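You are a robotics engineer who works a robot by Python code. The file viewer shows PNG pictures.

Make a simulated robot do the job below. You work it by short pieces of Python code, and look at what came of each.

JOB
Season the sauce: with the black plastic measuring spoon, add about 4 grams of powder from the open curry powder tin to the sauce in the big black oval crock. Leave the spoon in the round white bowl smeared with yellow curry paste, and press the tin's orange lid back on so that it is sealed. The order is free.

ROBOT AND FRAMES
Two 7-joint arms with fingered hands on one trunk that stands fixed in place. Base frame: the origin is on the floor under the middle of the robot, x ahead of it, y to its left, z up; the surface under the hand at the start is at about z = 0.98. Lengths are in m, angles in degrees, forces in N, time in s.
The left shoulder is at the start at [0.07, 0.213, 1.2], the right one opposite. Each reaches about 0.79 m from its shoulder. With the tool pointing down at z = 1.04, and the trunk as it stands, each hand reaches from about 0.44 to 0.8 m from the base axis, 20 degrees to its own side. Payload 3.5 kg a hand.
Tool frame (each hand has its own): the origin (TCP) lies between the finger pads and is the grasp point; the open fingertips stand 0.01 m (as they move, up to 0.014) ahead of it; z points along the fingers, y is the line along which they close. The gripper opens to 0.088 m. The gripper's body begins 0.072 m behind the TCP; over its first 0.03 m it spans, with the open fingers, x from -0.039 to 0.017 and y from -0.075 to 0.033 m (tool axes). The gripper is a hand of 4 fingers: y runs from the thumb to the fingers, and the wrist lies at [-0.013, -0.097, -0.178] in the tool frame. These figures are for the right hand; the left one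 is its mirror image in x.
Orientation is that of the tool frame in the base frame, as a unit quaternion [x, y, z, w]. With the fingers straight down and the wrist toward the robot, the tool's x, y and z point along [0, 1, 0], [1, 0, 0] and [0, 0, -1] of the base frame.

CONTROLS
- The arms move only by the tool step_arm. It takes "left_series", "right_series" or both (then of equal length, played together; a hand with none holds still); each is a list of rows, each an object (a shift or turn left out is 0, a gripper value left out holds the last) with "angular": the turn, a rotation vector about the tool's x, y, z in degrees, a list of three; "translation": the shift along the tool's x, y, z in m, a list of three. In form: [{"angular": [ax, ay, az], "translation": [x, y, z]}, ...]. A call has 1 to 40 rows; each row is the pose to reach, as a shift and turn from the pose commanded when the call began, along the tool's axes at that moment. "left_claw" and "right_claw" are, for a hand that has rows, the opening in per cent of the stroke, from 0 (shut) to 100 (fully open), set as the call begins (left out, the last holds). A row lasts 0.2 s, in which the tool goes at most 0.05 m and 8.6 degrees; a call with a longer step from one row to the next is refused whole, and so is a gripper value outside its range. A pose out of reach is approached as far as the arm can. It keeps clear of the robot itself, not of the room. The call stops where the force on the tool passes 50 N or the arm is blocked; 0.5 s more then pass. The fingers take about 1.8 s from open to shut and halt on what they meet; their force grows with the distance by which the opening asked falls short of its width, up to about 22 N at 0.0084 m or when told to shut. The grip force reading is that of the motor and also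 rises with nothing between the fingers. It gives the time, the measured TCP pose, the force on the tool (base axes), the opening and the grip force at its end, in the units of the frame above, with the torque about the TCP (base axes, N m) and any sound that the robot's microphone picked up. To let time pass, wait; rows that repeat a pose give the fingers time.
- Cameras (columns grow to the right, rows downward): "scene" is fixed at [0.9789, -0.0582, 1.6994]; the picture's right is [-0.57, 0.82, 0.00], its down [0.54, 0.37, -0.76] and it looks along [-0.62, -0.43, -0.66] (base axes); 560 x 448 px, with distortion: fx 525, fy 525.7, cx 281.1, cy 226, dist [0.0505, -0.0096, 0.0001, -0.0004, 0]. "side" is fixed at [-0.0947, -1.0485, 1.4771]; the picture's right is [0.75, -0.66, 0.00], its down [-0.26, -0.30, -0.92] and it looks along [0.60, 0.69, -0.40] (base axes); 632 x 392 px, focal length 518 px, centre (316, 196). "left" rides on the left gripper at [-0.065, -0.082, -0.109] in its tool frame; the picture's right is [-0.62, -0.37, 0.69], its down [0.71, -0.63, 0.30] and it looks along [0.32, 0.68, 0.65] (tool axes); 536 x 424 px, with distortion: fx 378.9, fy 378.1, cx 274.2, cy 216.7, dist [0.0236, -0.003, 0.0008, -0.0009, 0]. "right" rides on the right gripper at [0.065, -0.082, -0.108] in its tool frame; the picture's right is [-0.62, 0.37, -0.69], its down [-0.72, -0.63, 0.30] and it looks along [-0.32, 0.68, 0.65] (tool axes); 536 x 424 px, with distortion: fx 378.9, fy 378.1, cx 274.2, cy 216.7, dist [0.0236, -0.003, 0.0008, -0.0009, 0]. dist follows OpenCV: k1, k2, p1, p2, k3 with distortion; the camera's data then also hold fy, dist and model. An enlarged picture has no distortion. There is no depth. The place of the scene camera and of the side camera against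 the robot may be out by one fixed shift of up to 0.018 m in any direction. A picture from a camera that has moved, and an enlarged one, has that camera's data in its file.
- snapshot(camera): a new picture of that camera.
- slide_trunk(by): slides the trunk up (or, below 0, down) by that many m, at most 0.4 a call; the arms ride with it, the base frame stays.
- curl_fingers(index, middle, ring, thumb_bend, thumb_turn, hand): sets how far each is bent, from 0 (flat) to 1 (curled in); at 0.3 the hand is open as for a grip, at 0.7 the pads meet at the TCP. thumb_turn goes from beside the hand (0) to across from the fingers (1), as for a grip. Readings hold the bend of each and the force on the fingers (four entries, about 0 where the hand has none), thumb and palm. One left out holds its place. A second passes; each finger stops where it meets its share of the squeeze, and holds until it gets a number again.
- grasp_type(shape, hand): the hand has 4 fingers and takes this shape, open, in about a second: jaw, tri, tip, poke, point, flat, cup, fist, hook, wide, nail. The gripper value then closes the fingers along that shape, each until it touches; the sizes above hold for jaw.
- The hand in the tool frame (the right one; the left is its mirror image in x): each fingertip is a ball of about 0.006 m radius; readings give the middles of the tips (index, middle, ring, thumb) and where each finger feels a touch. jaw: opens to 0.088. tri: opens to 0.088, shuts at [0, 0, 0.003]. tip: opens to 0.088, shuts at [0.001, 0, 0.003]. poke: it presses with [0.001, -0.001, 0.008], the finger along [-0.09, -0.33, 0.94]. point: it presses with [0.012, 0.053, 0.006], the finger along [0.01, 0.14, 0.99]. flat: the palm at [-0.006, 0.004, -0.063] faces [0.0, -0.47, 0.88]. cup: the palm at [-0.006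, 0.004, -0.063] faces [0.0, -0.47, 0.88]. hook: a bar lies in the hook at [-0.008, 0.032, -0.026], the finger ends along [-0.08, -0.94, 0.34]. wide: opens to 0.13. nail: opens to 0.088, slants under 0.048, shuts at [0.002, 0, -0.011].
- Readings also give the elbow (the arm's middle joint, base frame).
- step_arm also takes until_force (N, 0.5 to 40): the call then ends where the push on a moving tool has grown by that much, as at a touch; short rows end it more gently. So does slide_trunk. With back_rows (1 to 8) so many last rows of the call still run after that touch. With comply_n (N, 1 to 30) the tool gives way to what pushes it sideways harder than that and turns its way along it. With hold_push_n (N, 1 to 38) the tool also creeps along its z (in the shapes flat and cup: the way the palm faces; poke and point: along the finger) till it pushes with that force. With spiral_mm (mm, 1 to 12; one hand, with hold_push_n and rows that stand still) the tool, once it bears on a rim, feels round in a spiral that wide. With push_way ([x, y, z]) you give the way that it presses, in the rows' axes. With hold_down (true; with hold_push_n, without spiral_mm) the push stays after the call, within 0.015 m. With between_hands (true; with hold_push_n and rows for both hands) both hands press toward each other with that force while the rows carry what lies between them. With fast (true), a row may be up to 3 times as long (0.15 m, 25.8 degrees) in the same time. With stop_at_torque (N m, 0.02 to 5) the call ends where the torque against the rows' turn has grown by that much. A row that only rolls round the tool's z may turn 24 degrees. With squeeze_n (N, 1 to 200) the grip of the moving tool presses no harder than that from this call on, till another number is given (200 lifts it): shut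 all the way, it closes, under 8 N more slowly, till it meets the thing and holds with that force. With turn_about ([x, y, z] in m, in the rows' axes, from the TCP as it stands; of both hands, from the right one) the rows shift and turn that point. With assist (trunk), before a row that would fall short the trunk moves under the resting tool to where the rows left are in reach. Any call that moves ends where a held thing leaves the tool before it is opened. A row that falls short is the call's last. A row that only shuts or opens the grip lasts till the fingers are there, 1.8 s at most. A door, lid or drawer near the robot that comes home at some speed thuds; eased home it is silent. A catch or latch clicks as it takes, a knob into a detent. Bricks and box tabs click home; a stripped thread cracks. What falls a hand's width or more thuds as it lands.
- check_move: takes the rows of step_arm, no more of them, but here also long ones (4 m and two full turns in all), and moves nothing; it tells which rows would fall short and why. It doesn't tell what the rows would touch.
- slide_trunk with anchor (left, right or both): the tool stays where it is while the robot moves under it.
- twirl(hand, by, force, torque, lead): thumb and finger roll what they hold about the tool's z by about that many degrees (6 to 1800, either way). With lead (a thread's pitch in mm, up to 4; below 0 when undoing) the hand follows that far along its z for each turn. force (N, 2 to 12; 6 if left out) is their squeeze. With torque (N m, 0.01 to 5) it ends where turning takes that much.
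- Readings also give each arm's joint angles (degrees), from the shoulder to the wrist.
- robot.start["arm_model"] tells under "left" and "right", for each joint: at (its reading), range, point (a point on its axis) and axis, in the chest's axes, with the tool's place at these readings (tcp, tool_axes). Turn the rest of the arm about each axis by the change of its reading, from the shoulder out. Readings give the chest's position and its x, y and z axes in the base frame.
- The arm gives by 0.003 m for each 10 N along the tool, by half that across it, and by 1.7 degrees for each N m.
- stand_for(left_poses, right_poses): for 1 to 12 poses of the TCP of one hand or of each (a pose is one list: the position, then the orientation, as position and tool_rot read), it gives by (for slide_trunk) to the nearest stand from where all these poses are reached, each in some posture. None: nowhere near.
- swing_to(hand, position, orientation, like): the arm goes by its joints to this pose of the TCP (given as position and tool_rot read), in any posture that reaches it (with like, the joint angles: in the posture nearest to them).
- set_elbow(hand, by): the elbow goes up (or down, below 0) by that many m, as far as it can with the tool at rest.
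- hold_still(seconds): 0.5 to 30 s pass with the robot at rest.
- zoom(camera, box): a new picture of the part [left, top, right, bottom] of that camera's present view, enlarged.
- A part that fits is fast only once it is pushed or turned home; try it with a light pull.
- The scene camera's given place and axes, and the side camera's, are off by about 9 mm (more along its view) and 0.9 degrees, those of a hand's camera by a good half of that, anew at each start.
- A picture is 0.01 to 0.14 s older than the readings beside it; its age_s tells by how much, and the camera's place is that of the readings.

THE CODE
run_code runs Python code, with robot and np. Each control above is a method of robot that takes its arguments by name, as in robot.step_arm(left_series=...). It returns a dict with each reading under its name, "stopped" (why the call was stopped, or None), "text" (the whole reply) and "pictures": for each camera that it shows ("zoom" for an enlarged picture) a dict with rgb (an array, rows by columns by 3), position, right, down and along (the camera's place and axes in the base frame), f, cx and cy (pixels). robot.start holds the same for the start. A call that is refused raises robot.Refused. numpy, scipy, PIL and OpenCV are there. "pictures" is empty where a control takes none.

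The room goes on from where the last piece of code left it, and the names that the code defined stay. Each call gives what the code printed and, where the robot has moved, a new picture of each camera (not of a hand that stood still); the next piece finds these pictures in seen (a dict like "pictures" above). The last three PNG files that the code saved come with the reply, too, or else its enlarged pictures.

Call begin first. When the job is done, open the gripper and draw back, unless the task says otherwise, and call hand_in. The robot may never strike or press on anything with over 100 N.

Request:
begin()

```text
The code runs in /workdir/runs/start0.
time: 0.0
left_position: [0.5169, -0.0648, 1.2855]
left_tool_rot: [0.707, 0.707, 0.001, -0.001]
left_force: [-0.6, -0.8, -0.3]
left_moment: [-0.02, 0.01, -0.02]
left_width: 0.0875
left_grasp_force: 0.0
left_shape: jaw
left_bend: [0.3, 0.3, 0.3, 0.3, 0.97]
left_finger forces: [0.0, 0.1, 0.1, 0.0, 0.1, 0.1]
left_fingertips: [[-0.0048, 0.0491, 0.0021], [0.009, 0.05, 0.0032], [0.0232, 0.0499, 0.0], [-0.0001, -0.0503, 0.0017]]
left_joint angles: [158.3, -16.3, 44.9, 66.0, 48.3, -48.0, -1.6]
left_elbow: [0.1923, 0.1124, 1.4527]
right_position: [0.3445, -0.4367, 1.2617]
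right_tool_rot: [0.707, 0.707, 0.0, -0.002]
right_force: [-0.1, 0.2, 0.2]
right_moment: [0.0, 0.03, 0.02]
right_width: 0.0876
right_grasp_force: 0.0
right_shape: jaw
right_bend: [0.3, 0.3, 0.3, 0.3, 0.97]
right_finger forces: [0.0, 0.1, 0.1, 0.1, 0.0, 0.1]
right_fingertips: [[0.005, 0.0491, 0.0025], [-0.009, 0.0499, 0.0023], [-0.0235, 0.0501, 0.0005], [0.0004, -0.0498, 0.0011]]
right_joint angles: [164.9, -4.8, -82.0, 105.9, -74.1, -34.8, -13.5]
right_elbow: [0.1503, -0.2174, 1.4861]
trunk travel left (down, up): [-0.763, 0.077]
chest position: [0.0021, -0.0016, 1.1998]
chest axes: [[1.0, 0.0002, -0.0022], [-0.0002, 1.0, 0.0015], [0.0022, -0.0015, 1.0]]
at 0 s; pictures: scene, right, left, side
```

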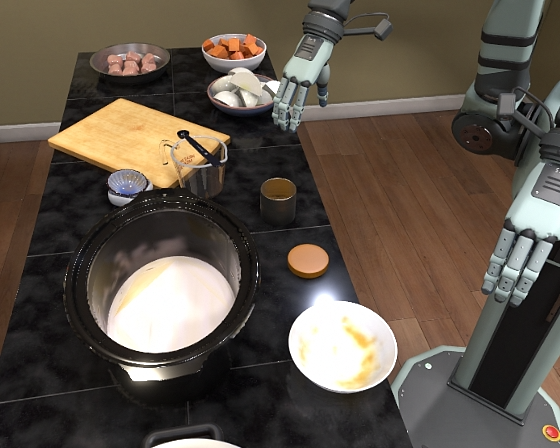

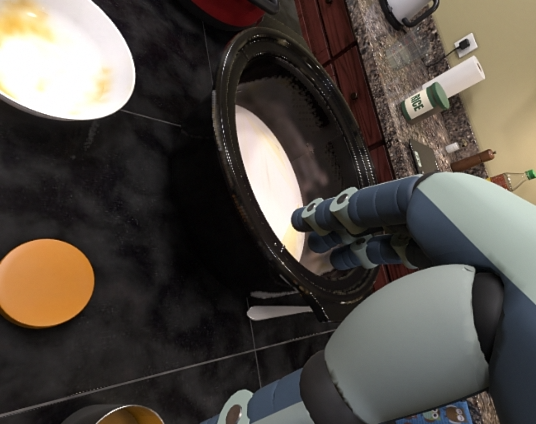

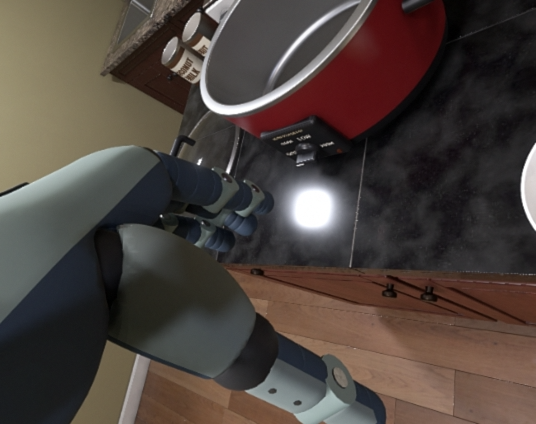

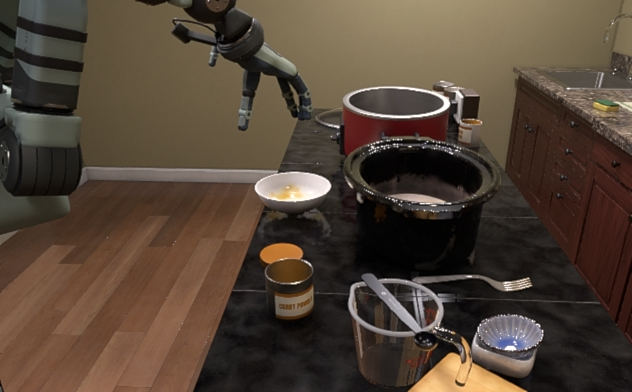

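```python
import json
print(robot.start.keys())
for k,v in robot.start['pictures'].items():
    print(k,{a:(b if a!='rgb' else b.shape) for a,b in v.items()})
print(robot.start['arm_model'])
z1=robot.zoom(camera='scene',box=[140,110,340,290])
z2=robot.zoom(camera='side',box=[240,230,500,392])
print(z1['pictures']['zoom'].keys(), z1['pictures']['zoom']['rgb'].shape)
```

```text
dict_keys(['stopped', 'text', 'time', 'left_position', 'left_tool_rot', 'left_force', 'left_moment', 'left_width', 'left_grasp_force', 'left_shape', 'left_bend', 'left_finger forces', 'left_fingertips', 'left_joint angles', 'left_elbow', 'right_position', 'right_tool_rot', 'right_force', 'right_moment', 'right_width', 'right_grasp_force', 'right_shape', 'right_bend', 'right_finger forces', 'right_fingertips', 'right_joint angles', 'right_elbow', 'trunk travel left (down, up)', 'chest position', 'chest axes', 'pictures', 'arm_model'])
scene {'position': array([ 0.9789, -0.0582,  1.6994]), 'right': array([-0.5715,  0.8206,  0.    ]), 'down': array([ 0.5376,  0.3744, -0.7555]), 'along': array([-0.6199, -0.4318, -0.6552]), 'f': 525.0, 'cx': 281.1, 'cy': 226.0, 'fy': 525.7, 'dist': array([ 0.0505, -0.0096,  0.0001, -0.0004,  0.    ]), 'model': 'radial', 'age_s': 0.089, 'rgb': (448, 560, 3)}
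right {'position': array([ 0.2629, -0.3716,  1.3678]), 'right': array([ 0.3699, -0.6205,  0.6915]), 'down': array([-0.6303, -0.7144, -0.3038]), 'along': array([ 0.6825, -0.3235, -0.6554]), 'f': 378.9, 'cx': 274.2, 'cy': 216.7, 'fy': 378.1, 'dist': array([ 0.0236, -0.003 ,  0.0008, -0.0009,  0.    ]), 'model': 'radial', 'age_s': 0.026, 'rgb': (424, 536, 3)}
left {'position': array([ 0.4353, -0.1284,  1.392 ]), 'right': array([-0.3685, -0.6202, -0.6925]), 'down': array([-0.6303,  0.7143, -0.3042]), 'along': array([ 0.6833,  0.3243, -0.6542]), 'f': 378.9, 'cx': 274.2, 'cy': 216.7, 'fy': 378.1, 'dist': array([ 0.0236, -0.003 ,  0.0008, -0.0009,  0.    ]), 'model': 'radial', 'age_s': 0.052, 'rgb': (424, 536, 3)}
side {'position': array([-0.0947, -1.0485,  1.4771]), 'right': array([ 0.7536, -0.6573,  0.    ]), 'down': array([-0.2615, -0.2998, -0.9175]), 'along': array([ 0.6031,  0.6914, -0.3978]), 'f': 518.5, 'cx': 316.0, 'cy': 196.0, 'age_s': 0.092, 'rgb': (392, 632, 3)}
{'left': {'at': [158.34, -16.32, 44.87, 65.95, 48.33, -48.04, -1.61], 'range': [[-66.0, 170.0], [-23.0, 147.0], [-147.0, 147.0], [2.0, 144.0], [-84.0, 84.0], [-115.0, 115.0], [-172.0, 172.0]], 'point': [[0.0674, 0.1473, 0.0001], [0.0674, 0.2147, 0.0], [0.0986, 0.19, 0.079], [0.1883, 0.1126, 0.2507], [0.3412, -0.0492, 0.2704], [0.4132, -0.0477, 0.2644], [0.4465, -0.0478, 0.2206]], 'axis': [[0.0, -1.0, 0.0015], [-0.9302, 0.0006, 0.367], [-0.3522, 0.2797, -0.8932], [0.7293, 0.6801, -0.0747], [0.0827, 0.0208, 0.9964], [0.0225, -0.9996, 0.019], [-0.6046, 0.0015, 0.7965]], 'slides': [False, False, False, False, False, False, False], 'tcp': [0.5107, -0.0606, 0.087], 'tool_axes': [[-0.0001, 1.0, -0.002], [1.0, 0.0001, 0.0036], [0.0036, -0.002, -1.0]]}, 'right': {'at': [164.86, -4.75, -82.04, 105.89, -74.14, -34.85, -13.47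], 'range': [[-66.0, 170.0], [-23.0, 147.0], [-147.0, 147.0], [2.0, 144.0], [-84.0, 84.0], [-115.0, 115.0], [-172.0, 172.0]], 'point': [[0.0674, -0.1435, 0.0005], [0.0674, -0.211, 0.0006], [0.0902, -0.2036, 0.0858], [0.1481, -0.2147, 0.2859], [0.1738, -0.4356, 0.2642], [0.2417, -0.4453, 0.2412], [0.275, -0.4453, 0.1974]], 'axis': [[0.0, -1.0, 0.0015], [0.9659, -0.0004, -0.2591], [0.2582, 0.0843, 0.9624], [0.9536, 0.1376, -0.2679], [-0.2908, 0.1891, -0.9379], [-0.1852, -0.9729, -0.1387], [0.6043, -0.0014, -0.7968]], 'slides': [False, False, False, False, False, False, False], 'tcp': [0.3391, -0.433, 0.0637], 'tool_axes': [[-0.0005, 1.0, -0.0021], [1.0, 0.0005, 0.0031], [0.0031, -0.0021, -1.0]]}}
dict_keys(['position', 'right', 'down', 'along', 'f', 'cx', 'cy', 'age_s', 'rgb']) (445, 560, 3)
at 0 s; pictures: 002_zoom.png, 003_zoom.png
```

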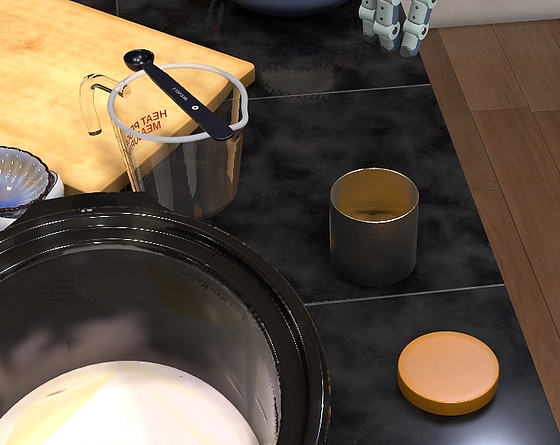

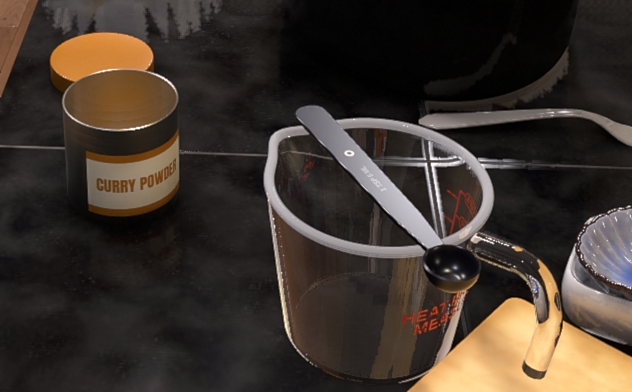

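```python
import cv2
from PIL import Image
from scipy.spatial.transform import Rotation as Rot
S0=robot.start['pictures']
def Z(cam,box,name=None):
    p=robot.zoom(camera=cam,box=box)['pictures']['zoom']
    return p
zA=Z('scene',[165,120,240,180])
zB=Z('side',[345,265,455,355])
zC=Z('scene',[250,170,340,290])
for p in (zA,zB,zC): print(p['rgb'].shape,p['f'],p['cx'],p['cy'],p['position'],p['along'])
```

```text
(445, 560, 3) 3906.4 863.0 786.0 [ 0.9789 -0.0582  1.6994] [-0.6199 -0.4318 -0.6552]
(392, 632, 3) 2258.5 -49.9 -300.5 [-0.0947 -1.0485  1.4771] [ 0.6031  0.6914 -0.3978]
(445, 560, 3) 1951.9 228.1 207.8 [ 0.9789 -0.0582  1.6994] [-0.6199 -0.4318 -0.6552]
at 0 s; pictures: 004_zoom.png, 005_zoom.png, 006_zoom.png
```

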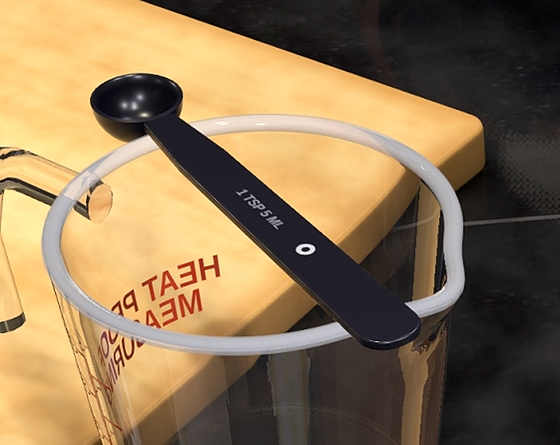

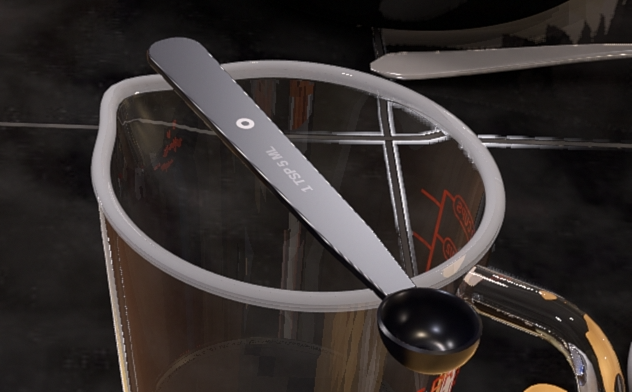

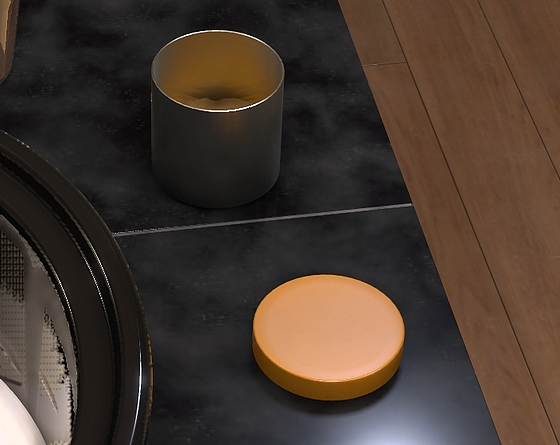

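```python
def ray(p,u,v):
    fy=p.get('fy',p['f'])
    if 'dist' in p and p['dist'] is not None:
        K=np.array([[p['f'],0,p['cx']],[0,fy,p['cy']],[0,0,1]])
        x,y=cv2.undistortPoints(np.array([[[u,v]]],float),K,np.array(p['dist']))[0,0]
    else:
        x,y=(u-p['cx'])/p['f'],(v-p['cy'])/fy
    d=np.array(p['along'])+x*np.array(p['right'])+y*np.array(p['down'])
    return np.array(p['position'],float),d/np.linalg.norm(d)
def proj(p,X):
    X=np.atleast_2d(X)-p['position']
    c=np.stack([X@p['right'],X@p['down'],X@p['along']],1)
    fy=p.get('fy',p['f'])
    K=np.array([[p['f'],0,p['cx']],[0,fy,p['cy']],[0,0,1]])
    d=np.array(p['dist']) if p.get('dist') is not None else np.zeros(5)
    return cv2.projectPoints(c,np.zeros(3),np.zeros(3),K,d)[0][:,0]
def tri(*obs):
    A=np.zeros((3,3));b=np.zeros(3);rs=[]
    for p,u,v in obs:
        o,d=ray(p,u,v);M=np.eye(3)-np.outer(d,d);A+=M;b+=M@o;rs.append((o,M))
    X=np.linalg.solve(A,b)
    return X,[round(float(np.linalg.norm(M@(X-o))),4) for o,M in rs]
def onz(p,u,v,z):
    o,d=ray(p,u,v);return o+d*(z-o[2])/d[2]
np.set_printoptions(precision=4,suppress=True,linewidth=160)
p1=z1['pictures']['zoom'];p2=z2['pictures']['zoom']
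print('hole',tri((zA,305,249),(zB,245,124)))
print('bowl c',tri((zA,136,97),(zB,432,318)))
print('handle end',tri((zA,398,341),(zB,170,40)))
print('tin top',tri((zC,218,70),(p2,121,99)))
print('lid top',tri((zC,329,327),(p2,102,55)))
print('lid top',tri((zC,329,327),(S0['right'],46,280)))
print('bowl',tri((S0['scene'],343,345),(S0['side'],293,186)))
print('crock',tri((S0['scene'],162,275),(S0['side'],422,170)))
```

```text
hole (array([ 0.325 , -0.6974,  1.1113]), [0.0017, 0.0017])
bowl c (array([ 0.2949, -0.7868,  1.1133]), [0.0019, 0.0019])
handle end (array([ 0.3428, -0.6502,  1.1096]), [0.0011, 0.0011])
tin top (array([ 0.3021, -0.5356,  1.0778]), [0.0005, 0.0005])
lid top (array([ 0.3834, -0.4106,  1.0235]), [0.0014, 0.0014])
lid top (array([ 0.3787, -0.4035,  1.019 ]), [0.0102, 0.0102])
bowl (array([ 0.5383, -0.2516,  1.0589]), [0.002, 0.002])
crock (array([ 0.6398, -0.5045,  1.1423]), [0.0012, 0.0012])
at 0 s; pictures: none, as the robot has not moved
```

```python
from scipy.optimize import least_squares
AM=robot.start['arm_model']
last=dict(robot.start)
def upd(r):
    for k,v in r.items():
        if k not in('pictures',): last[k]=v
    return r
def pose(h='right'):
    return np.array(last[h+'_position'],float),Rot.from_quat(last[h+'_tool_rot'])
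def chest():
    return np.array(last['chest position'],float),np.array(last['chest axes'],float).T
def fk(h,q,ch=None,full=False):
    m=AM[h];R=np.eye(3);t=np.zeros(3);pts=[]
    for i in range(7):
        a=np.array(m['axis'][i]);p=np.array(m['point'][i])
        pts.append(R@p+t)
        Ri=Rot.from_rotvec(a/np.linalg.norm(a)*np.radians(q[i]-m['at'][i])).as_matrix()
        t=R@(p-Ri@p)+t;R=R@Ri
    cp,cR=ch if ch is not None else chest()
    P=cR@(R@np.array(m['tcp'])+t)+cp
    Q=cR@R@np.array(m['tool_axes']).T
    if full: return P,Q,np.array([cR@p+cp for p in pts])
    return P,Q
def ik(h,P,R,q0,ch=None,w=0.002):
    m=AM[h];lo=np.array(m['range'])[:,0]+3;hi=np.array(m['range'])[:,1]-3
    q0=np.clip(q0,lo+.01,hi-.01)
    def f(q):
        p,Q=fk(h,q,ch)
        return np.r_[(p-P)*10,Rot.from_matrix(Q@R.as_matrix().T).as_rotvec(),w*np.radians(q-q0)]
    s=least_squares(f,q0,bounds=(lo,hi),max_nfev=60,x_scale=50)
    e=f(s.x);return s.x,np.linalg.norm(e[:3])/10,np.degrees(np.linalg.norm(e[3:6]))
print(fk('right',last['right_joint angles'],full=True))
def Rdown(az):
    a=np.radians(az);y=np.array([np.cos(a),np.sin(a),0]);z=np.array([0,0,-1.]);x=np.cross(y,z)
    return Rot.from_matrix(np.stack([x,y,z],1))
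print(Rdown(0).as_quat())
zl=Z('side',[255,250,325,325])
r=robot.hold_still(seconds=5);print(r['text'])
```

```text
(array([ 0.3417, -0.4345,  1.2624]), array([[-0.0012,  1.    ,  0.0022],
       [ 1.    ,  0.0012, -0.0018],
       [-0.0018,  0.0022, -1.    ]]), array([[ 0.0695, -0.1451,  1.1999],
       [ 0.0695, -0.2126,  1.1999],
       [ 0.0925, -0.2052,  1.2851],
       [ 0.1507, -0.2164,  1.4851],
       [ 0.1766, -0.4373,  1.4631],
       [ 0.2445, -0.4469,  1.44  ],
       [ 0.2777, -0.4469,  1.3962]]))
[0.7071 0.7071 0.     0.    ]
time: 5.0
left_position: [0.5169, -0.0649, 1.2856]
left_tool_rot: [0.707, 0.707, 0.001, -0.001]
left_force: [0.7, 0.1, -0.4]
left_mean force: [0.07, 0.04, 0.07]
left_moment: [0.02, 0.01, 0.0]
left_width: 0.0875
left_grasp_force: 0.1
left_shape: jaw
left_bend: [0.3, 0.3, 0.3, 0.3, 0.97]
left_finger forces: [0.1, 0.1, 0.1, 0.0, 0.1, 0.0]
left_fingertips: [[-0.0048, 0.0491, 0.0021], [0.009, 0.05, 0.0032], [0.0232, 0.0499, 0.0], [-0.0001, -0.0503, 0.0017]]
left_joint angles: [158.3, -16.4, 44.8, 65.8, 48.3, -48.2, -1.7]
left_elbow: [0.1895, 0.1092, 1.4481]
right_position: [0.3447, -0.4363, 1.2617]
right_tool_rot: [0.707, 0.707, 0.0, -0.002]
right_force: [0.0, -0.3, -0.3]
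right_mean force: [-0.02, 0.07, -0.03]
right_moment: [0.01, -0.05, -0.01]
right_width: 0.0876
right_grasp_force: 0.1
right_shape: jaw
right_bend: [0.3, 0.3, 0.3, 0.3, 0.97]
right_finger forces: [0.0, 0.0, 0.0, 0.1, 0.1, 0.1]
right_fingertips: [[0.005, 0.0491, 0.0025], [-0.009, 0.0499, 0.0023], [-0.0235, 0.0501, 0.0005], [0.0004, -0.0498, 0.0011]]
right_joint angles: [164.9, -4.8, -82.0, 105.8, -74.2, -34.9, -13.3]
right_elbow: [0.1503, -0.2174, 1.4861]
trunk travel left (down, up): [-0.763, 0.077]
chest position: [0.0021, -0.0017, 1.1998]
chest axes: [[1.0, 0.0, -0.0022], [0.0, 1.0, 0.0015], [0.0022, -0.0015, 1.0]]
at 5 s; pictures: scene, side, 007_zoom.png
```

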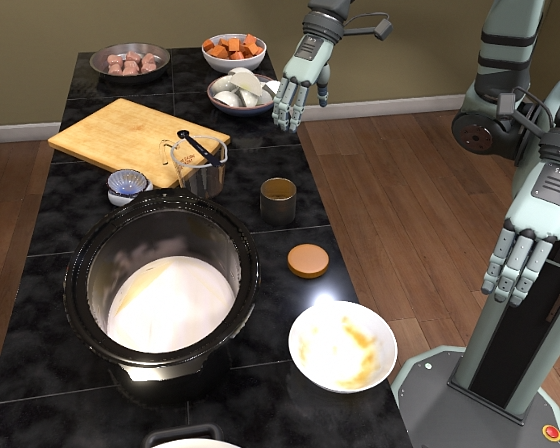

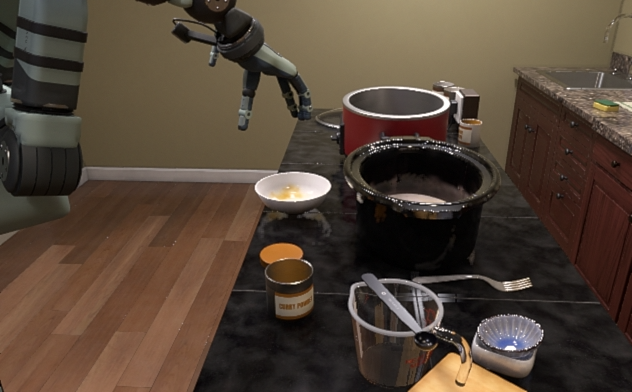

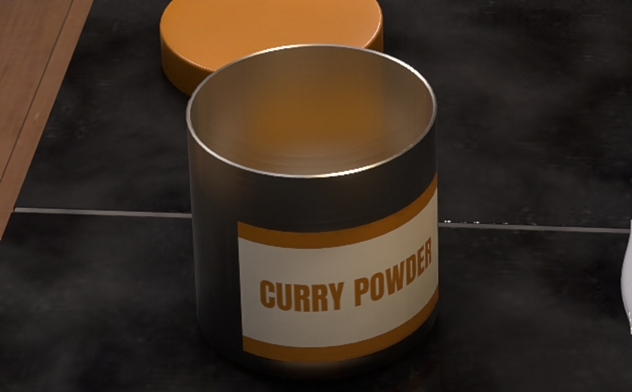

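```python
def mkrows(h,wps,lin=0.03,ang=6.0,base=None,ease=False):
    P0,R0=base if base is not None else pose(h)
    rows=[];pa,Ra=P0,R0
    for pb,Rb in wps:
        pb=np.array(pb,float)
        rv=(Rb*Ra.inv()).as_rotvec()
        n=max(1,int(np.ceil(max(np.linalg.norm(pb-pa)/lin,np.degrees(np.linalg.norm(rv))/ang)*(1.5 if ease else 1))))
        for i in range(1,n+1):
            s=i/n
            if ease: s=3*s*s-2*s**3
            p=pa+(pb-pa)*s;R=Rot.from_rotvec(rv*s)*Ra
            rows.append({'translation':[float(x) for x in R0.inv().apply(p-P0)],'angular':[float(x) for x in np.degrees((R0.inv()*R).as_rotvec())]})
        pa,Ra=pb,Rb
    return rows
def st(r,h='right'):
    ks=['position','tool_rot','force','mean force','moment','width','grasp_force','finger forces','joint angles','elbow']
    print('t',r.get('time'),'stopped',r.get('stopped'),'|',' '.join(f"{k}={r[h+'_'+k]}" for k in ks if h+'_'+k in r))
    extra=[l for l in r['text'].split('\n') if not l.startswith(('left_','right_','time','trunk travel','chest'))]
    if extra: print('   ',extra)
def go(wps,h='right',lin=0.03,ang=6.0,ease=False,quiet=False,hold=0,**kw):
    rows=mkrows(h,wps,lin,ang,ease=ease)
    rows+= [rows[-1]]*hold
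    assert len(rows)<=40,len(rows)
    r=upd(robot.step_arm(**{h+'_series':rows},**kw))
    if not quiet: st(r,h)
    return r
def chk(wps,h='right'):
    rows=mkrows(h,wps,0.05,8.5)
    if len(rows)>40: rows=mkrows(h,wps,0.15,25)
    r=robot.check_move(**{h+'_series':rows});print(r['text']);return r
upd(r)
chk([([0.319,-0.563,1.21],Rdown(0))])
r=go([([0.319,-0.563,1.21],Rdown(0))])
V={}
V['a']=robot.snapshot(camera='right')['pictures']['right']
```

```text
every row is in reach
right fingertips at the last pose, as now bent (base frame): [[0.367, -0.557, 1.208], [0.368, -0.571, 1.208], [0.368, -0.585, 1.211], [0.268, -0.562, 1.209]]
t 7.2 stopped None | position=[0.3164, -0.5643, 1.2102] tool_rot=[0.706, 0.708, 0.0, 0.002] force=[-0.1, -0.1, -0.1] moment=[-0.02, 0.03, -0.02] width=0.0876 grasp_force=0.1 finger forces=[0.0, 0.1, 0.0, 0.0, 0.0, 0.1] joint angles=[164.9, 19.3, -84.8, 89.3, -70.8, -35.4, -23.4] elbow=[0.1423, -0.3357, 1.4594]
    ["right joints allow a turn about the tool's z of: [210.0, -20.0]"]
at 7 s; pictures: scene, right, side
```

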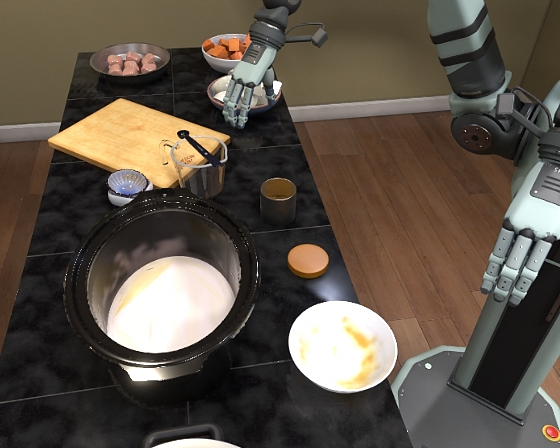

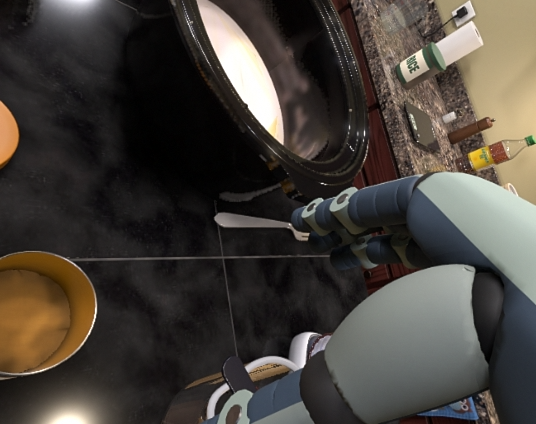

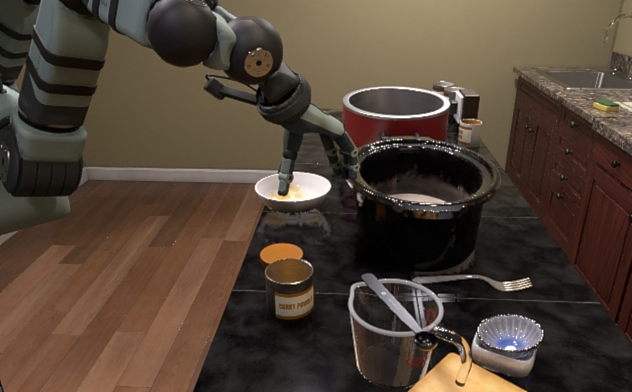

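```python
VP={}
def snap(name,h='right',box=None):
    p=robot.snapshot(camera=h)['pictures'][h] if box is None else robot.zoom(camera=h,box=box)['pictures']['zoom']
    p=dict(p);p['tp']=pose(h);p['h']=h;V[name]=p;return p
def save(name,fn=None,s=2):
    im=V[name]['rgb'];Image.fromarray(cv2.resize(im,None,fx=s,fy=s,interpolation=cv2.INTER_CUBIC)).save(fn or f'v_{name}.png')
snap('a')
r=go([([0.29,-0.50,1.22],Rdown(-40))],hold=2)
snap('b');save('b')
r=go([([0.33,-0.66,1.22],Rdown(-70))],hold=2)
snap('c');save('c')
r=go([([0.36,-0.56,1.22],Rdown(-110))],hold=2)
snap('d');save('d')
```

```text
t 10.1 stopped None | position=[0.2915, -0.4977, 1.22] tool_rot=[0.906, 0.423, 0.001, 0.001] force=[-0.7, -0.2, -0.8] mean force=[-0.42, 0.06, 0.0] moment=[0.03, 0.02, -0.01] width=0.0876 grasp_force=0.0 finger forces=[0.1, 0.1, 0.1, 0.0, 0.1, 0.1] joint angles=[153.9, -10.9, -96.1, 120.0, -59.8, -23.4, -0.6] elbow=[0.1981, -0.1881, 1.4658]
    ["right joints allow a turn about the tool's z of: [20.0, -60.0]"]
t 12.0 stopped None | position=[0.33, -0.6603, 1.2191] tool_rot=[0.985, 0.172, -0.002, -0.002] force=[0.0, -0.2, 0.3] mean force=[0.25, -0.33, -0.01] moment=[0.0, 0.01, 0.0] width=0.0876 grasp_force=0.0 finger forces=[0.0, 0.1, 0.1, 0.1, 0.0, 0.1] joint angles=[145.4, 10.9, -87.5, 85.2, -42.5, -28.8, 34.1] elbow=[0.2331, -0.2974, 1.4352]
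    ["right joints allow a turn about the tool's z of: [100.0, -70.0]"]
t 14.1 stopped None | position=[0.3586, -0.5607, 1.2193] tool_rot=[0.985, -0.174, 0.001, -0.001] force=[-0.2, 0.3, 0.5] mean force=[0.1, -0.03, 0.15] moment=[-0.02, 0.0, 0.01] width=0.0876 grasp_force=0.1 finger forces=[0.0, 0.0, 0.1, 0.0, 0.1, 0.1] joint angles=[137.5, -9.2, -79.8, 93.0, -29.4, -51.3, 74.6] elbow=[0.2726, -0.194, 1.4141]
    ["right joints allow a turn about the tool's z of: [80.0, -140.0]"]
at 14 s; pictures: scene, right, side, v_b.png, v_c.png, v_d.png
```

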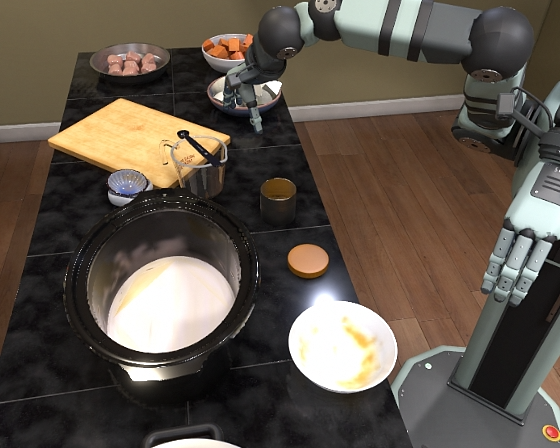

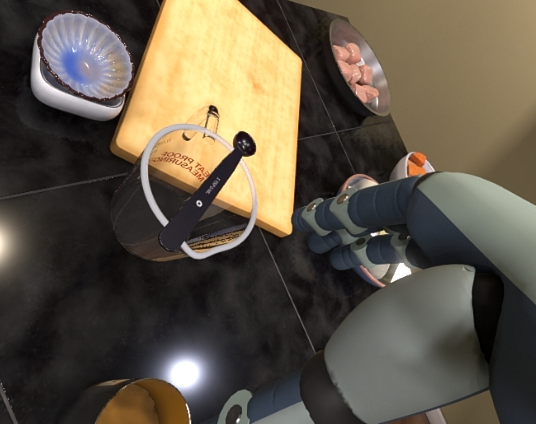

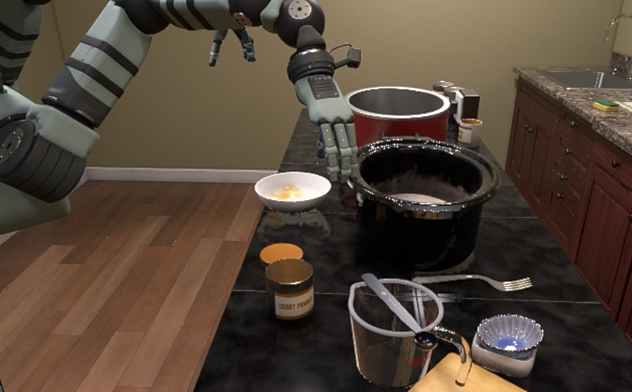

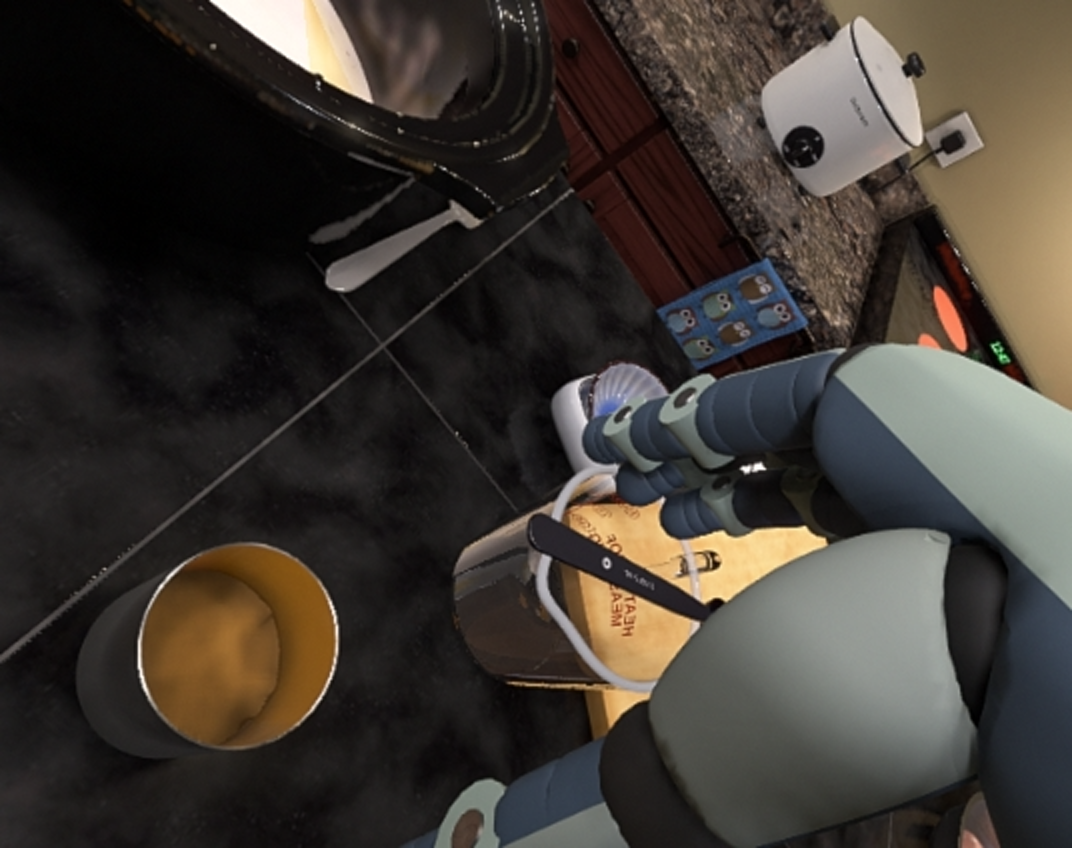

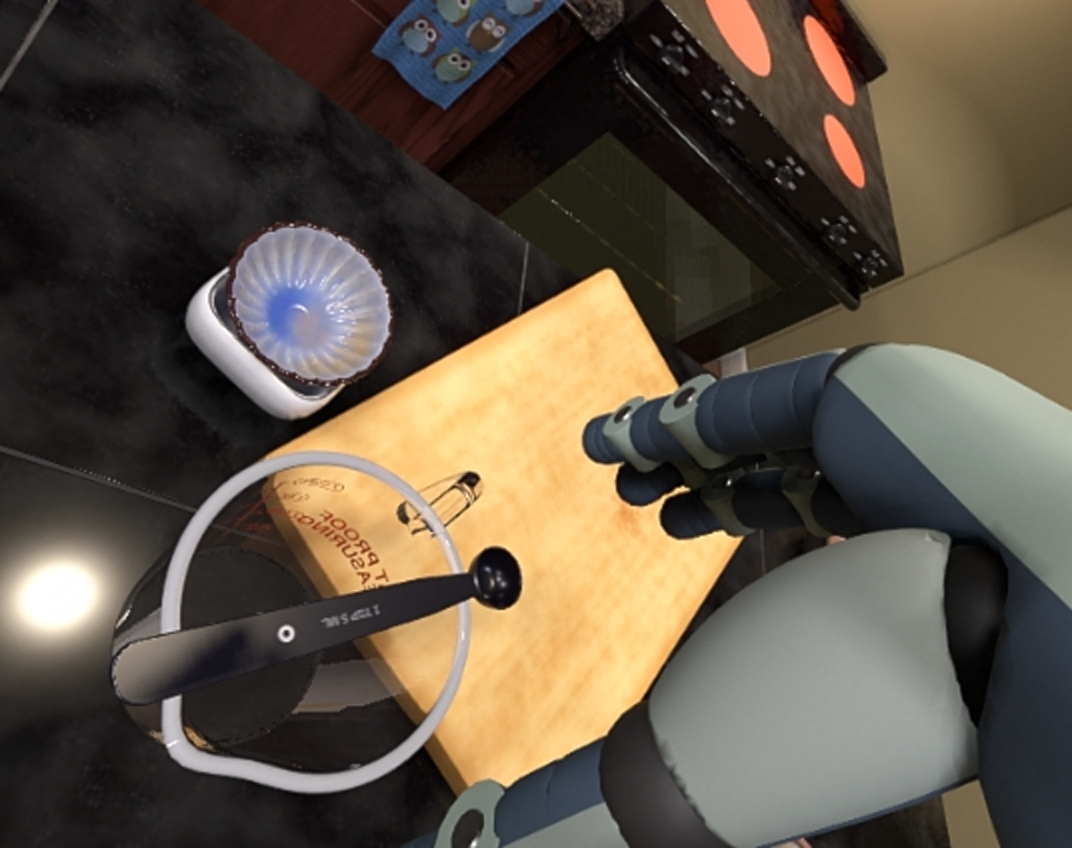

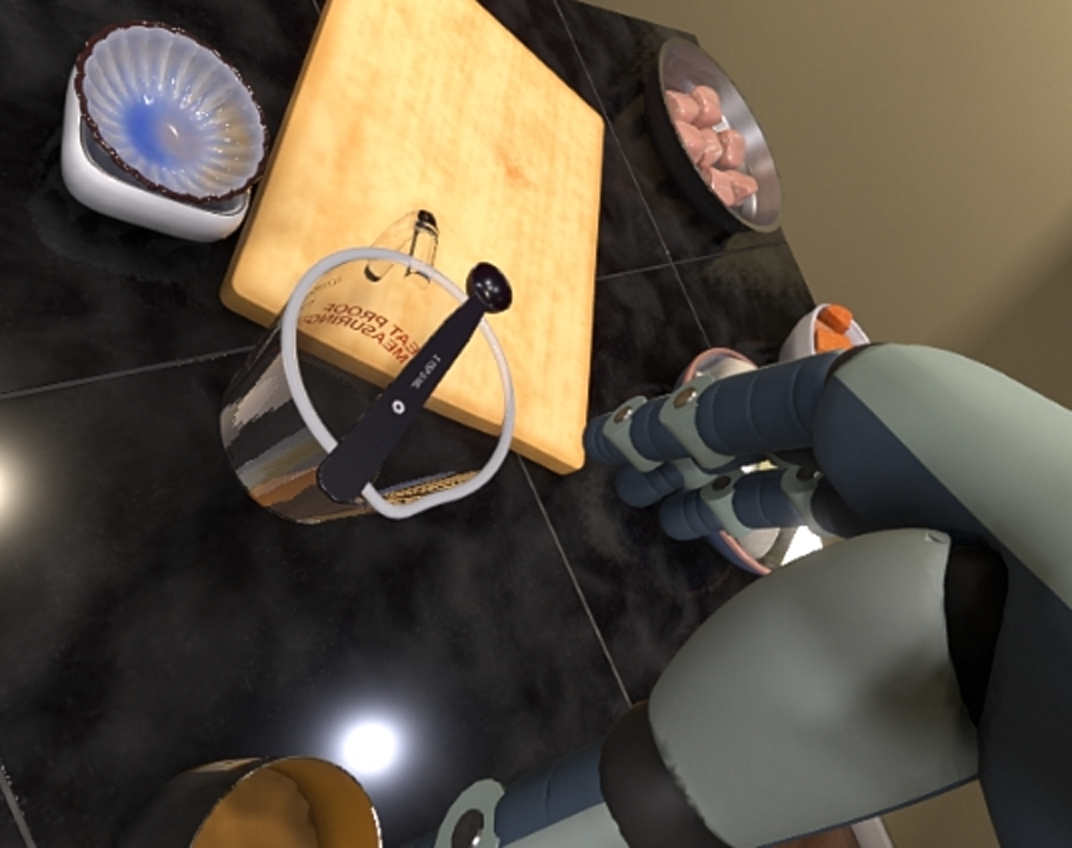

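```python
def tilt(R,ax,deg): # about tool axis
    return R*Rot.from_rotvec(np.radians(deg)*np.array(ax,float))
W=[('e',[0.30,-0.62,1.21],Rdown(-150)),('f',[0.29,-0.66,1.20],Rdown(-190))]
for n,p,R in W:
    chk([(p,R)])
    r=go([(p,R)],hold=2);snap(n);save(n)
```

```text
every row is in reach
right fingertips at the last pose, as now bent (base frame): [[0.261, -0.648, 1.21], [0.253, -0.637, 1.209], [0.246, -0.625, 1.212], [0.344, -0.595, 1.21]]
t 16.4 stopped None | position=[0.3018, -0.62, 1.2117] tool_rot=[0.865, -0.501, -0.001, 0.001] force=[-0.4, 0.6, -0.2] mean force=[-0.25, 0.26, 0.34] moment=[0.01, 0.03, -0.02] width=0.0876 grasp_force=0.1 finger forces=[0.1, 0.1, 0.0, 0.1, 0.0, 0.1] joint angles=[136.6, 8.3, -76.4, 75.7, -15.2, -76.3, 95.6] elbow=[0.2713, -0.2835, 1.4075]
    ["right joints allow a turn about the tool's z of: [40.0, -160.0]"]
every row is in reach
right fingertips at the last pose, as now bent (base frame): [[0.24, -0.656, 1.198], [0.241, -0.642, 1.197], [0.244, -0.628, 1.2], [0.338, -0.668, 1.199]]
t 18.4 stopped None | position=[0.2894, -0.6599, 1.201] tool_rot=[-0.645, 0.764, -0.003, 0.0] force=[-0.3, -0.3, 0.0] mean force=[-0.15, -0.32, 0.11] moment=[0.05, 0.04, 0.0] width=0.0876 grasp_force=0.1 finger forces=[0.1, 0.1, 0.0, 0.0, 0.0, 0.1] joint angles=[131.0, 33.7, -67.2, 38.1, 3.9, -111.4, 113.2] elbow=[0.2527, -0.4004, 1.3419]
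    ["right joints allow a turn about the tool's z of: [0.0, -190.0]"]
at 18 s; pictures: scene, right, side, v_e.png, v_f.png
```

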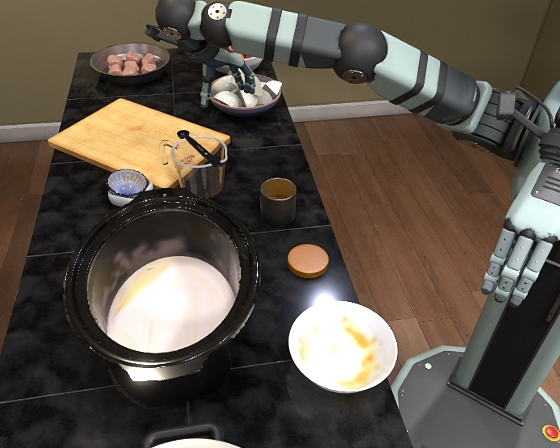

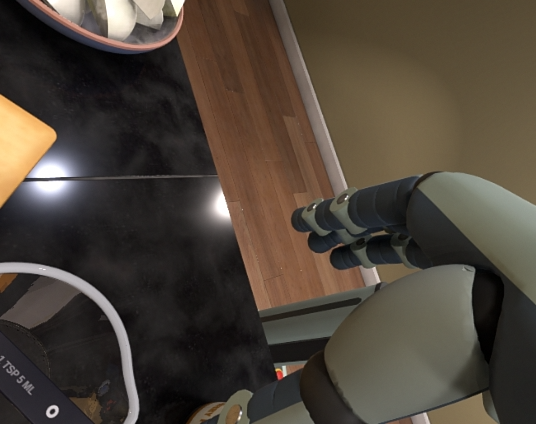

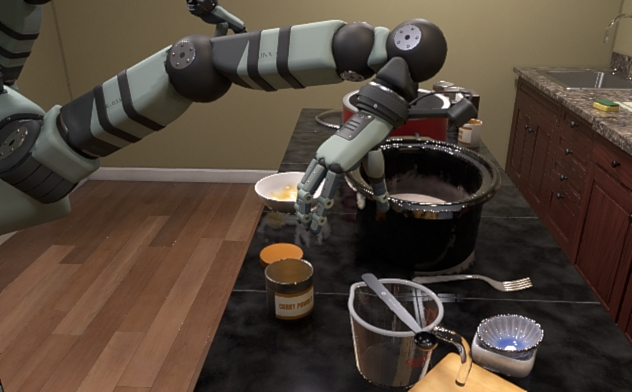

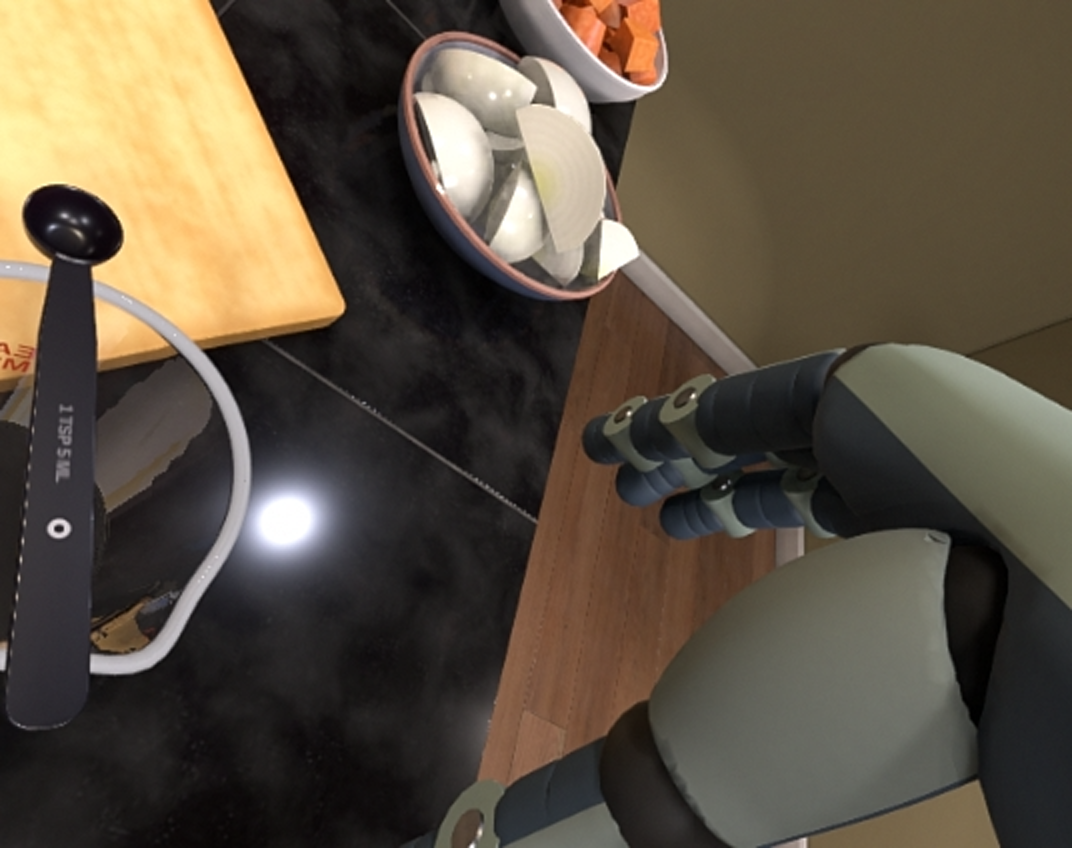

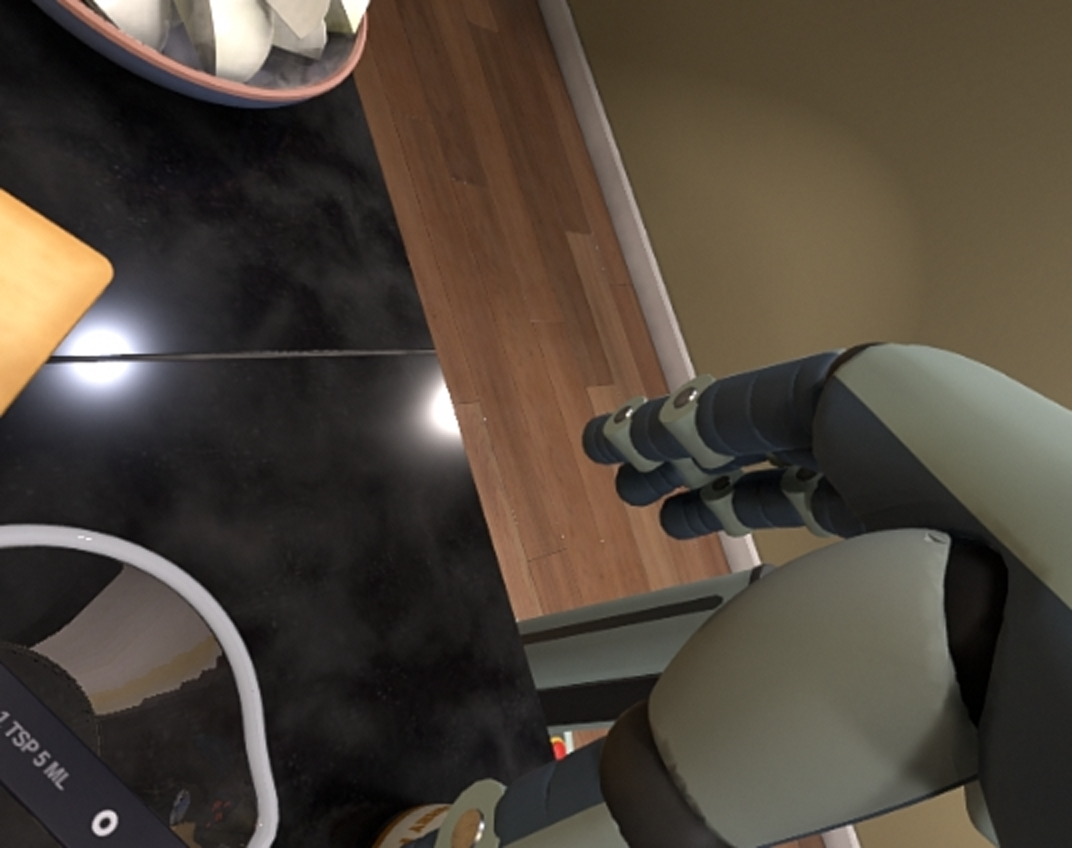

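```python
def h2(U,Vv): return ((U+.5)/2-.5,(Vv+.5)/2-.5)
def corr(p,x):
    # correct hand camera by mount error x (shift in tool frame, rotvec in tool frame)
    P,R=p['tp'];q=dict(p)
    dR=R*Rot.from_rotvec(x[3:6])*R.inv()
    q['position']=np.array(p['position'])+R.apply(x[:3])
    for k in('right','down','along'): q[k]=dR.apply(p[k])
    return q
def corrF(p,x):
    q=dict(p);dR=Rot.from_rotvec(x[3:6]);q['position']=np.array(p['position'])+x[:3]
    for k in('right','down','along'): q[k]=dR.apply(p[k])
    return q
def ringc(name,uv,rad):
    g=V[name]['rgb'].astype(float).mean(2);u,v=uv
    for _ in range(3):
        yy,xx=np.mgrid[:g.shape[0],:g.shape[1]];m=((xx-u)**2+(yy-v)**2<rad**2)
        w=np.clip(g-np.percentile(g[m],30)-20,0,None)*m
        u,v=(w*xx).sum()/w.sum(),(w*yy).sum()/w.sum()
    return u,v
OB={'ring':{n:ringc(n,h2(*uv),rad) for n,uv,rad in [('b',(606,563),5),('c',(286,633),7),('d',(398,407),6),('e',(59,528),9),('f',(105,823),10)]},
'sb':{'c':h2(496,578),'d':h2(489,287),'e':h2(73,223)},
'T1':{'a':(223.5,257),'b':h2(384,346)},
'T2':{'e':h2(537,520),'f':h2(437,352)},
'bc':{'e':h2(344,312),'f':h2(113,270),'d':h2(583,463)},
}
print(OB['ring'])
names=list(OB)
X0=np.array([tri(*[(V[n],*uv) for n,uv in OB[k].items()])[0] for k in names])
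for k in names: print(k,tri(*[(V[n],*uv) for n,uv in OB[k].items()]))
P,R=V['d']['tp'];print('tips',proj(V['d'],P+R.apply(np.array(last['right_fingertips'])))*2)
def res(z):
    x=z[:6];X=z[6:].reshape(-1,3);e=[]
    for k,Xk in zip(names,X):
        for n,uv in OB[k].items():
            e+=list((proj(corr(V[n],x),Xk)[0]-uv)*(1.5 if k=='ring' else .7))
    return np.r_[e,x[:3]/0.005,x[3:]/0.01]
s=least_squares(res,np.r_[np.zeros(6),X0.ravel()]);XR=s.x[:6]
print(XR[:3],np.degrees(XR[3:]));print(dict(zip(names,s.x[6:].reshape(-1,3))));print(res(s.x).round(1))
print(np.sqrt(np.diag(np.linalg.inv(s.jac.T@s.jac))))
print('tips',proj(corr(V['d'],XR),P+R.apply(np.array(last['right_fingertips'])))*2)
```

```text
{'b': (np.float64(302.9681772742419), np.float64(281.0781406197933)), 'c': (np.float64(142.74067588863596), np.float64(316.33158232650436)), 'd': (np.float64(198.78392658509455), np.float64(203.00500556173523)), 'e': (np.float64(29.042888107166966), np.float64(263.7774579824468)), 'f': (np.float64(51.950533666534305), np.float64(410.9933204101174))}
ring (array([ 0.3312, -0.6751,  1.0856]), [0.009, 0.0056, 0.0041, 0.0061, 0.01])
sb (array([ 0.297 , -0.7708,  1.0758]), [0.0048, 0.0021, 0.0056])
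T1 (array([ 0.4795, -0.6367,  0.9763]), [0.0037, 0.0037])
T2 (array([ 0.0576, -0.6178,  0.9824]), [0.002, 0.002])
bc (array([ 0.1545, -0.7626,  1.0007]), [0.0021, 0.0059, 0.0062])
tips [[584.5285 405.7125]
 [620.6591 444.696 ]
 [660.4484 483.0062]
 [388.265  823.0398]]
[0.0046 0.0033 0.0011] [-0.401   0.5679 -0.4086]
{'ring': array([ 0.3348, -0.6814,  1.082 ]), 'sb': array([ 0.3031, -0.7772,  1.0766]), 'T1': array([ 0.4836, -0.6257,  0.9837]), 'T2': array([ 0.0564, -0.6292,  0.9856]), 'bc': array([ 0.1539, -0.7732,  1.0003])}
[-0.  -0.3 -0.7  0.3 -0.7 -1.   1.7 -0.3 -0.7  0.5  0.5  0.1 -0.4 -0.2  0.   0.3 -0.4  0.2  0.3 -0.4  0.6 -0.1 -0.5  0.3  0.3 -0.7 -0.1  0.4 -0.2  0.4  0.9
  0.7  0.2 -0.7  1.  -0.7]
[0.0013 0.0013 0.005  0.006  0.0046 0.0036 0.0004 0.0004 0.0053 0.0017 0.003  0.007  0.0054 0.0042 0.01   0.0073 0.0022 0.0096 0.0029 0.0016 0.0072]
tips [[597.5863 436.123 ]
 [633.9866 474.7596]
 [674.226  512.935 ]
 [405.7614 876.1528]]
at 18 s; pictures: none, as the robot has not moved
```

```python
def cam_at(h,P,R):
    # nominal hand camera at tool pose
    p=robot.start['pictures'][h];P0=np.array(robot.start[h+'_position']);R0=Rot.from_quat(robot.start[h+'_tool_rot'])
    T=R*R0.inv();q={k:v for k,v in p.items() if k!='rgb'}
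    q['position']=np.array(P)+T.apply(p['position']-P0)
    for k in('right','down','along'): q[k]=T.apply(p[k])
    return q
r=go([([0.32,-0.60,1.22],Rdown(-120))],hold=0)
R=tilt(Rdown(-90),[1,0,0],25)
print(R.as_matrix())
P=np.array([0.29,-0.60,1.19])
print(proj(cam_at('right',P,R),np.array([[0.3348,-0.6814,1.082],[0.31,-0.52,1.05]])))
chk([(P,R)])
r=go([(P,R)],hold=2);snap('g');save('g')
R=tilt(Rdown(-80),[1,0,0],-25);P=np.array([0.36,-0.70,1.22])
print(proj(cam_at('right',P,R),np.array([[0.3348,-0.6814,1.082],[0.31,-0.52,1.05]])))
```

```text
t 21.2 stopped None | position=[0.3201, -0.5987, 1.2197] tool_rot=[0.965, -0.261, -0.002, -0.001] force=[1.1, 0.6, 0.5] moment=[-0.01, 0.0, 0.02] width=0.0876 grasp_force=0.0 finger forces=[0.0, 0.0, 0.0, 0.1, 0.1, 0.0] joint angles=[136.1, -2.1, -83.9, 88.9, -28.9, -54.6, 78.2] elbow=[0.2782, -0.2299, 1.4094]
    ["right joints allow a turn about the tool's z of: [70.0, -130.0]"]
[[ 1.      0.     -0.    ]
 [ 0.     -0.9063  0.4226]
 [ 0.     -0.4226 -0.9063]]
[[228.5606 126.6374]
 [ 60.0674 330.6664]]
every row is in reach
right fingertips at the last pose, as now bent (base frame): [[0.295, -0.645, 1.167], [0.281, -0.645, 1.165], [0.267, -0.647, 1.168], [0.29, -0.555, 1.209]]
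t 23.4 stopped None | position=[0.2893, -0.6009, 1.1885] tool_rot=[0.976, -0.001, 0.0, -0.216] force=[0.3, -0.5, -1.1] mean force=[-0.03, -0.18, -0.38] moment=[-0.01, -0.01, -0.01] width=0.0876 grasp_force=0.0 finger forces=[0.0, 0.1, 0.1, 0.0, 0.1, 0.0] joint angles=[151.9, 15.7, -82.7, 83.1, -45.5, -55.5, 53.5] elbow=[0.2045, -0.3173, 1.445]
    ["right joints allow a turn about the tool's z of: [80.0, -70.0]"]
[[   55.6495   498.3889]
 [ 6260.5048 -9458.9092]]
at 23 s; pictures: scene, right, side, v_g.png
```

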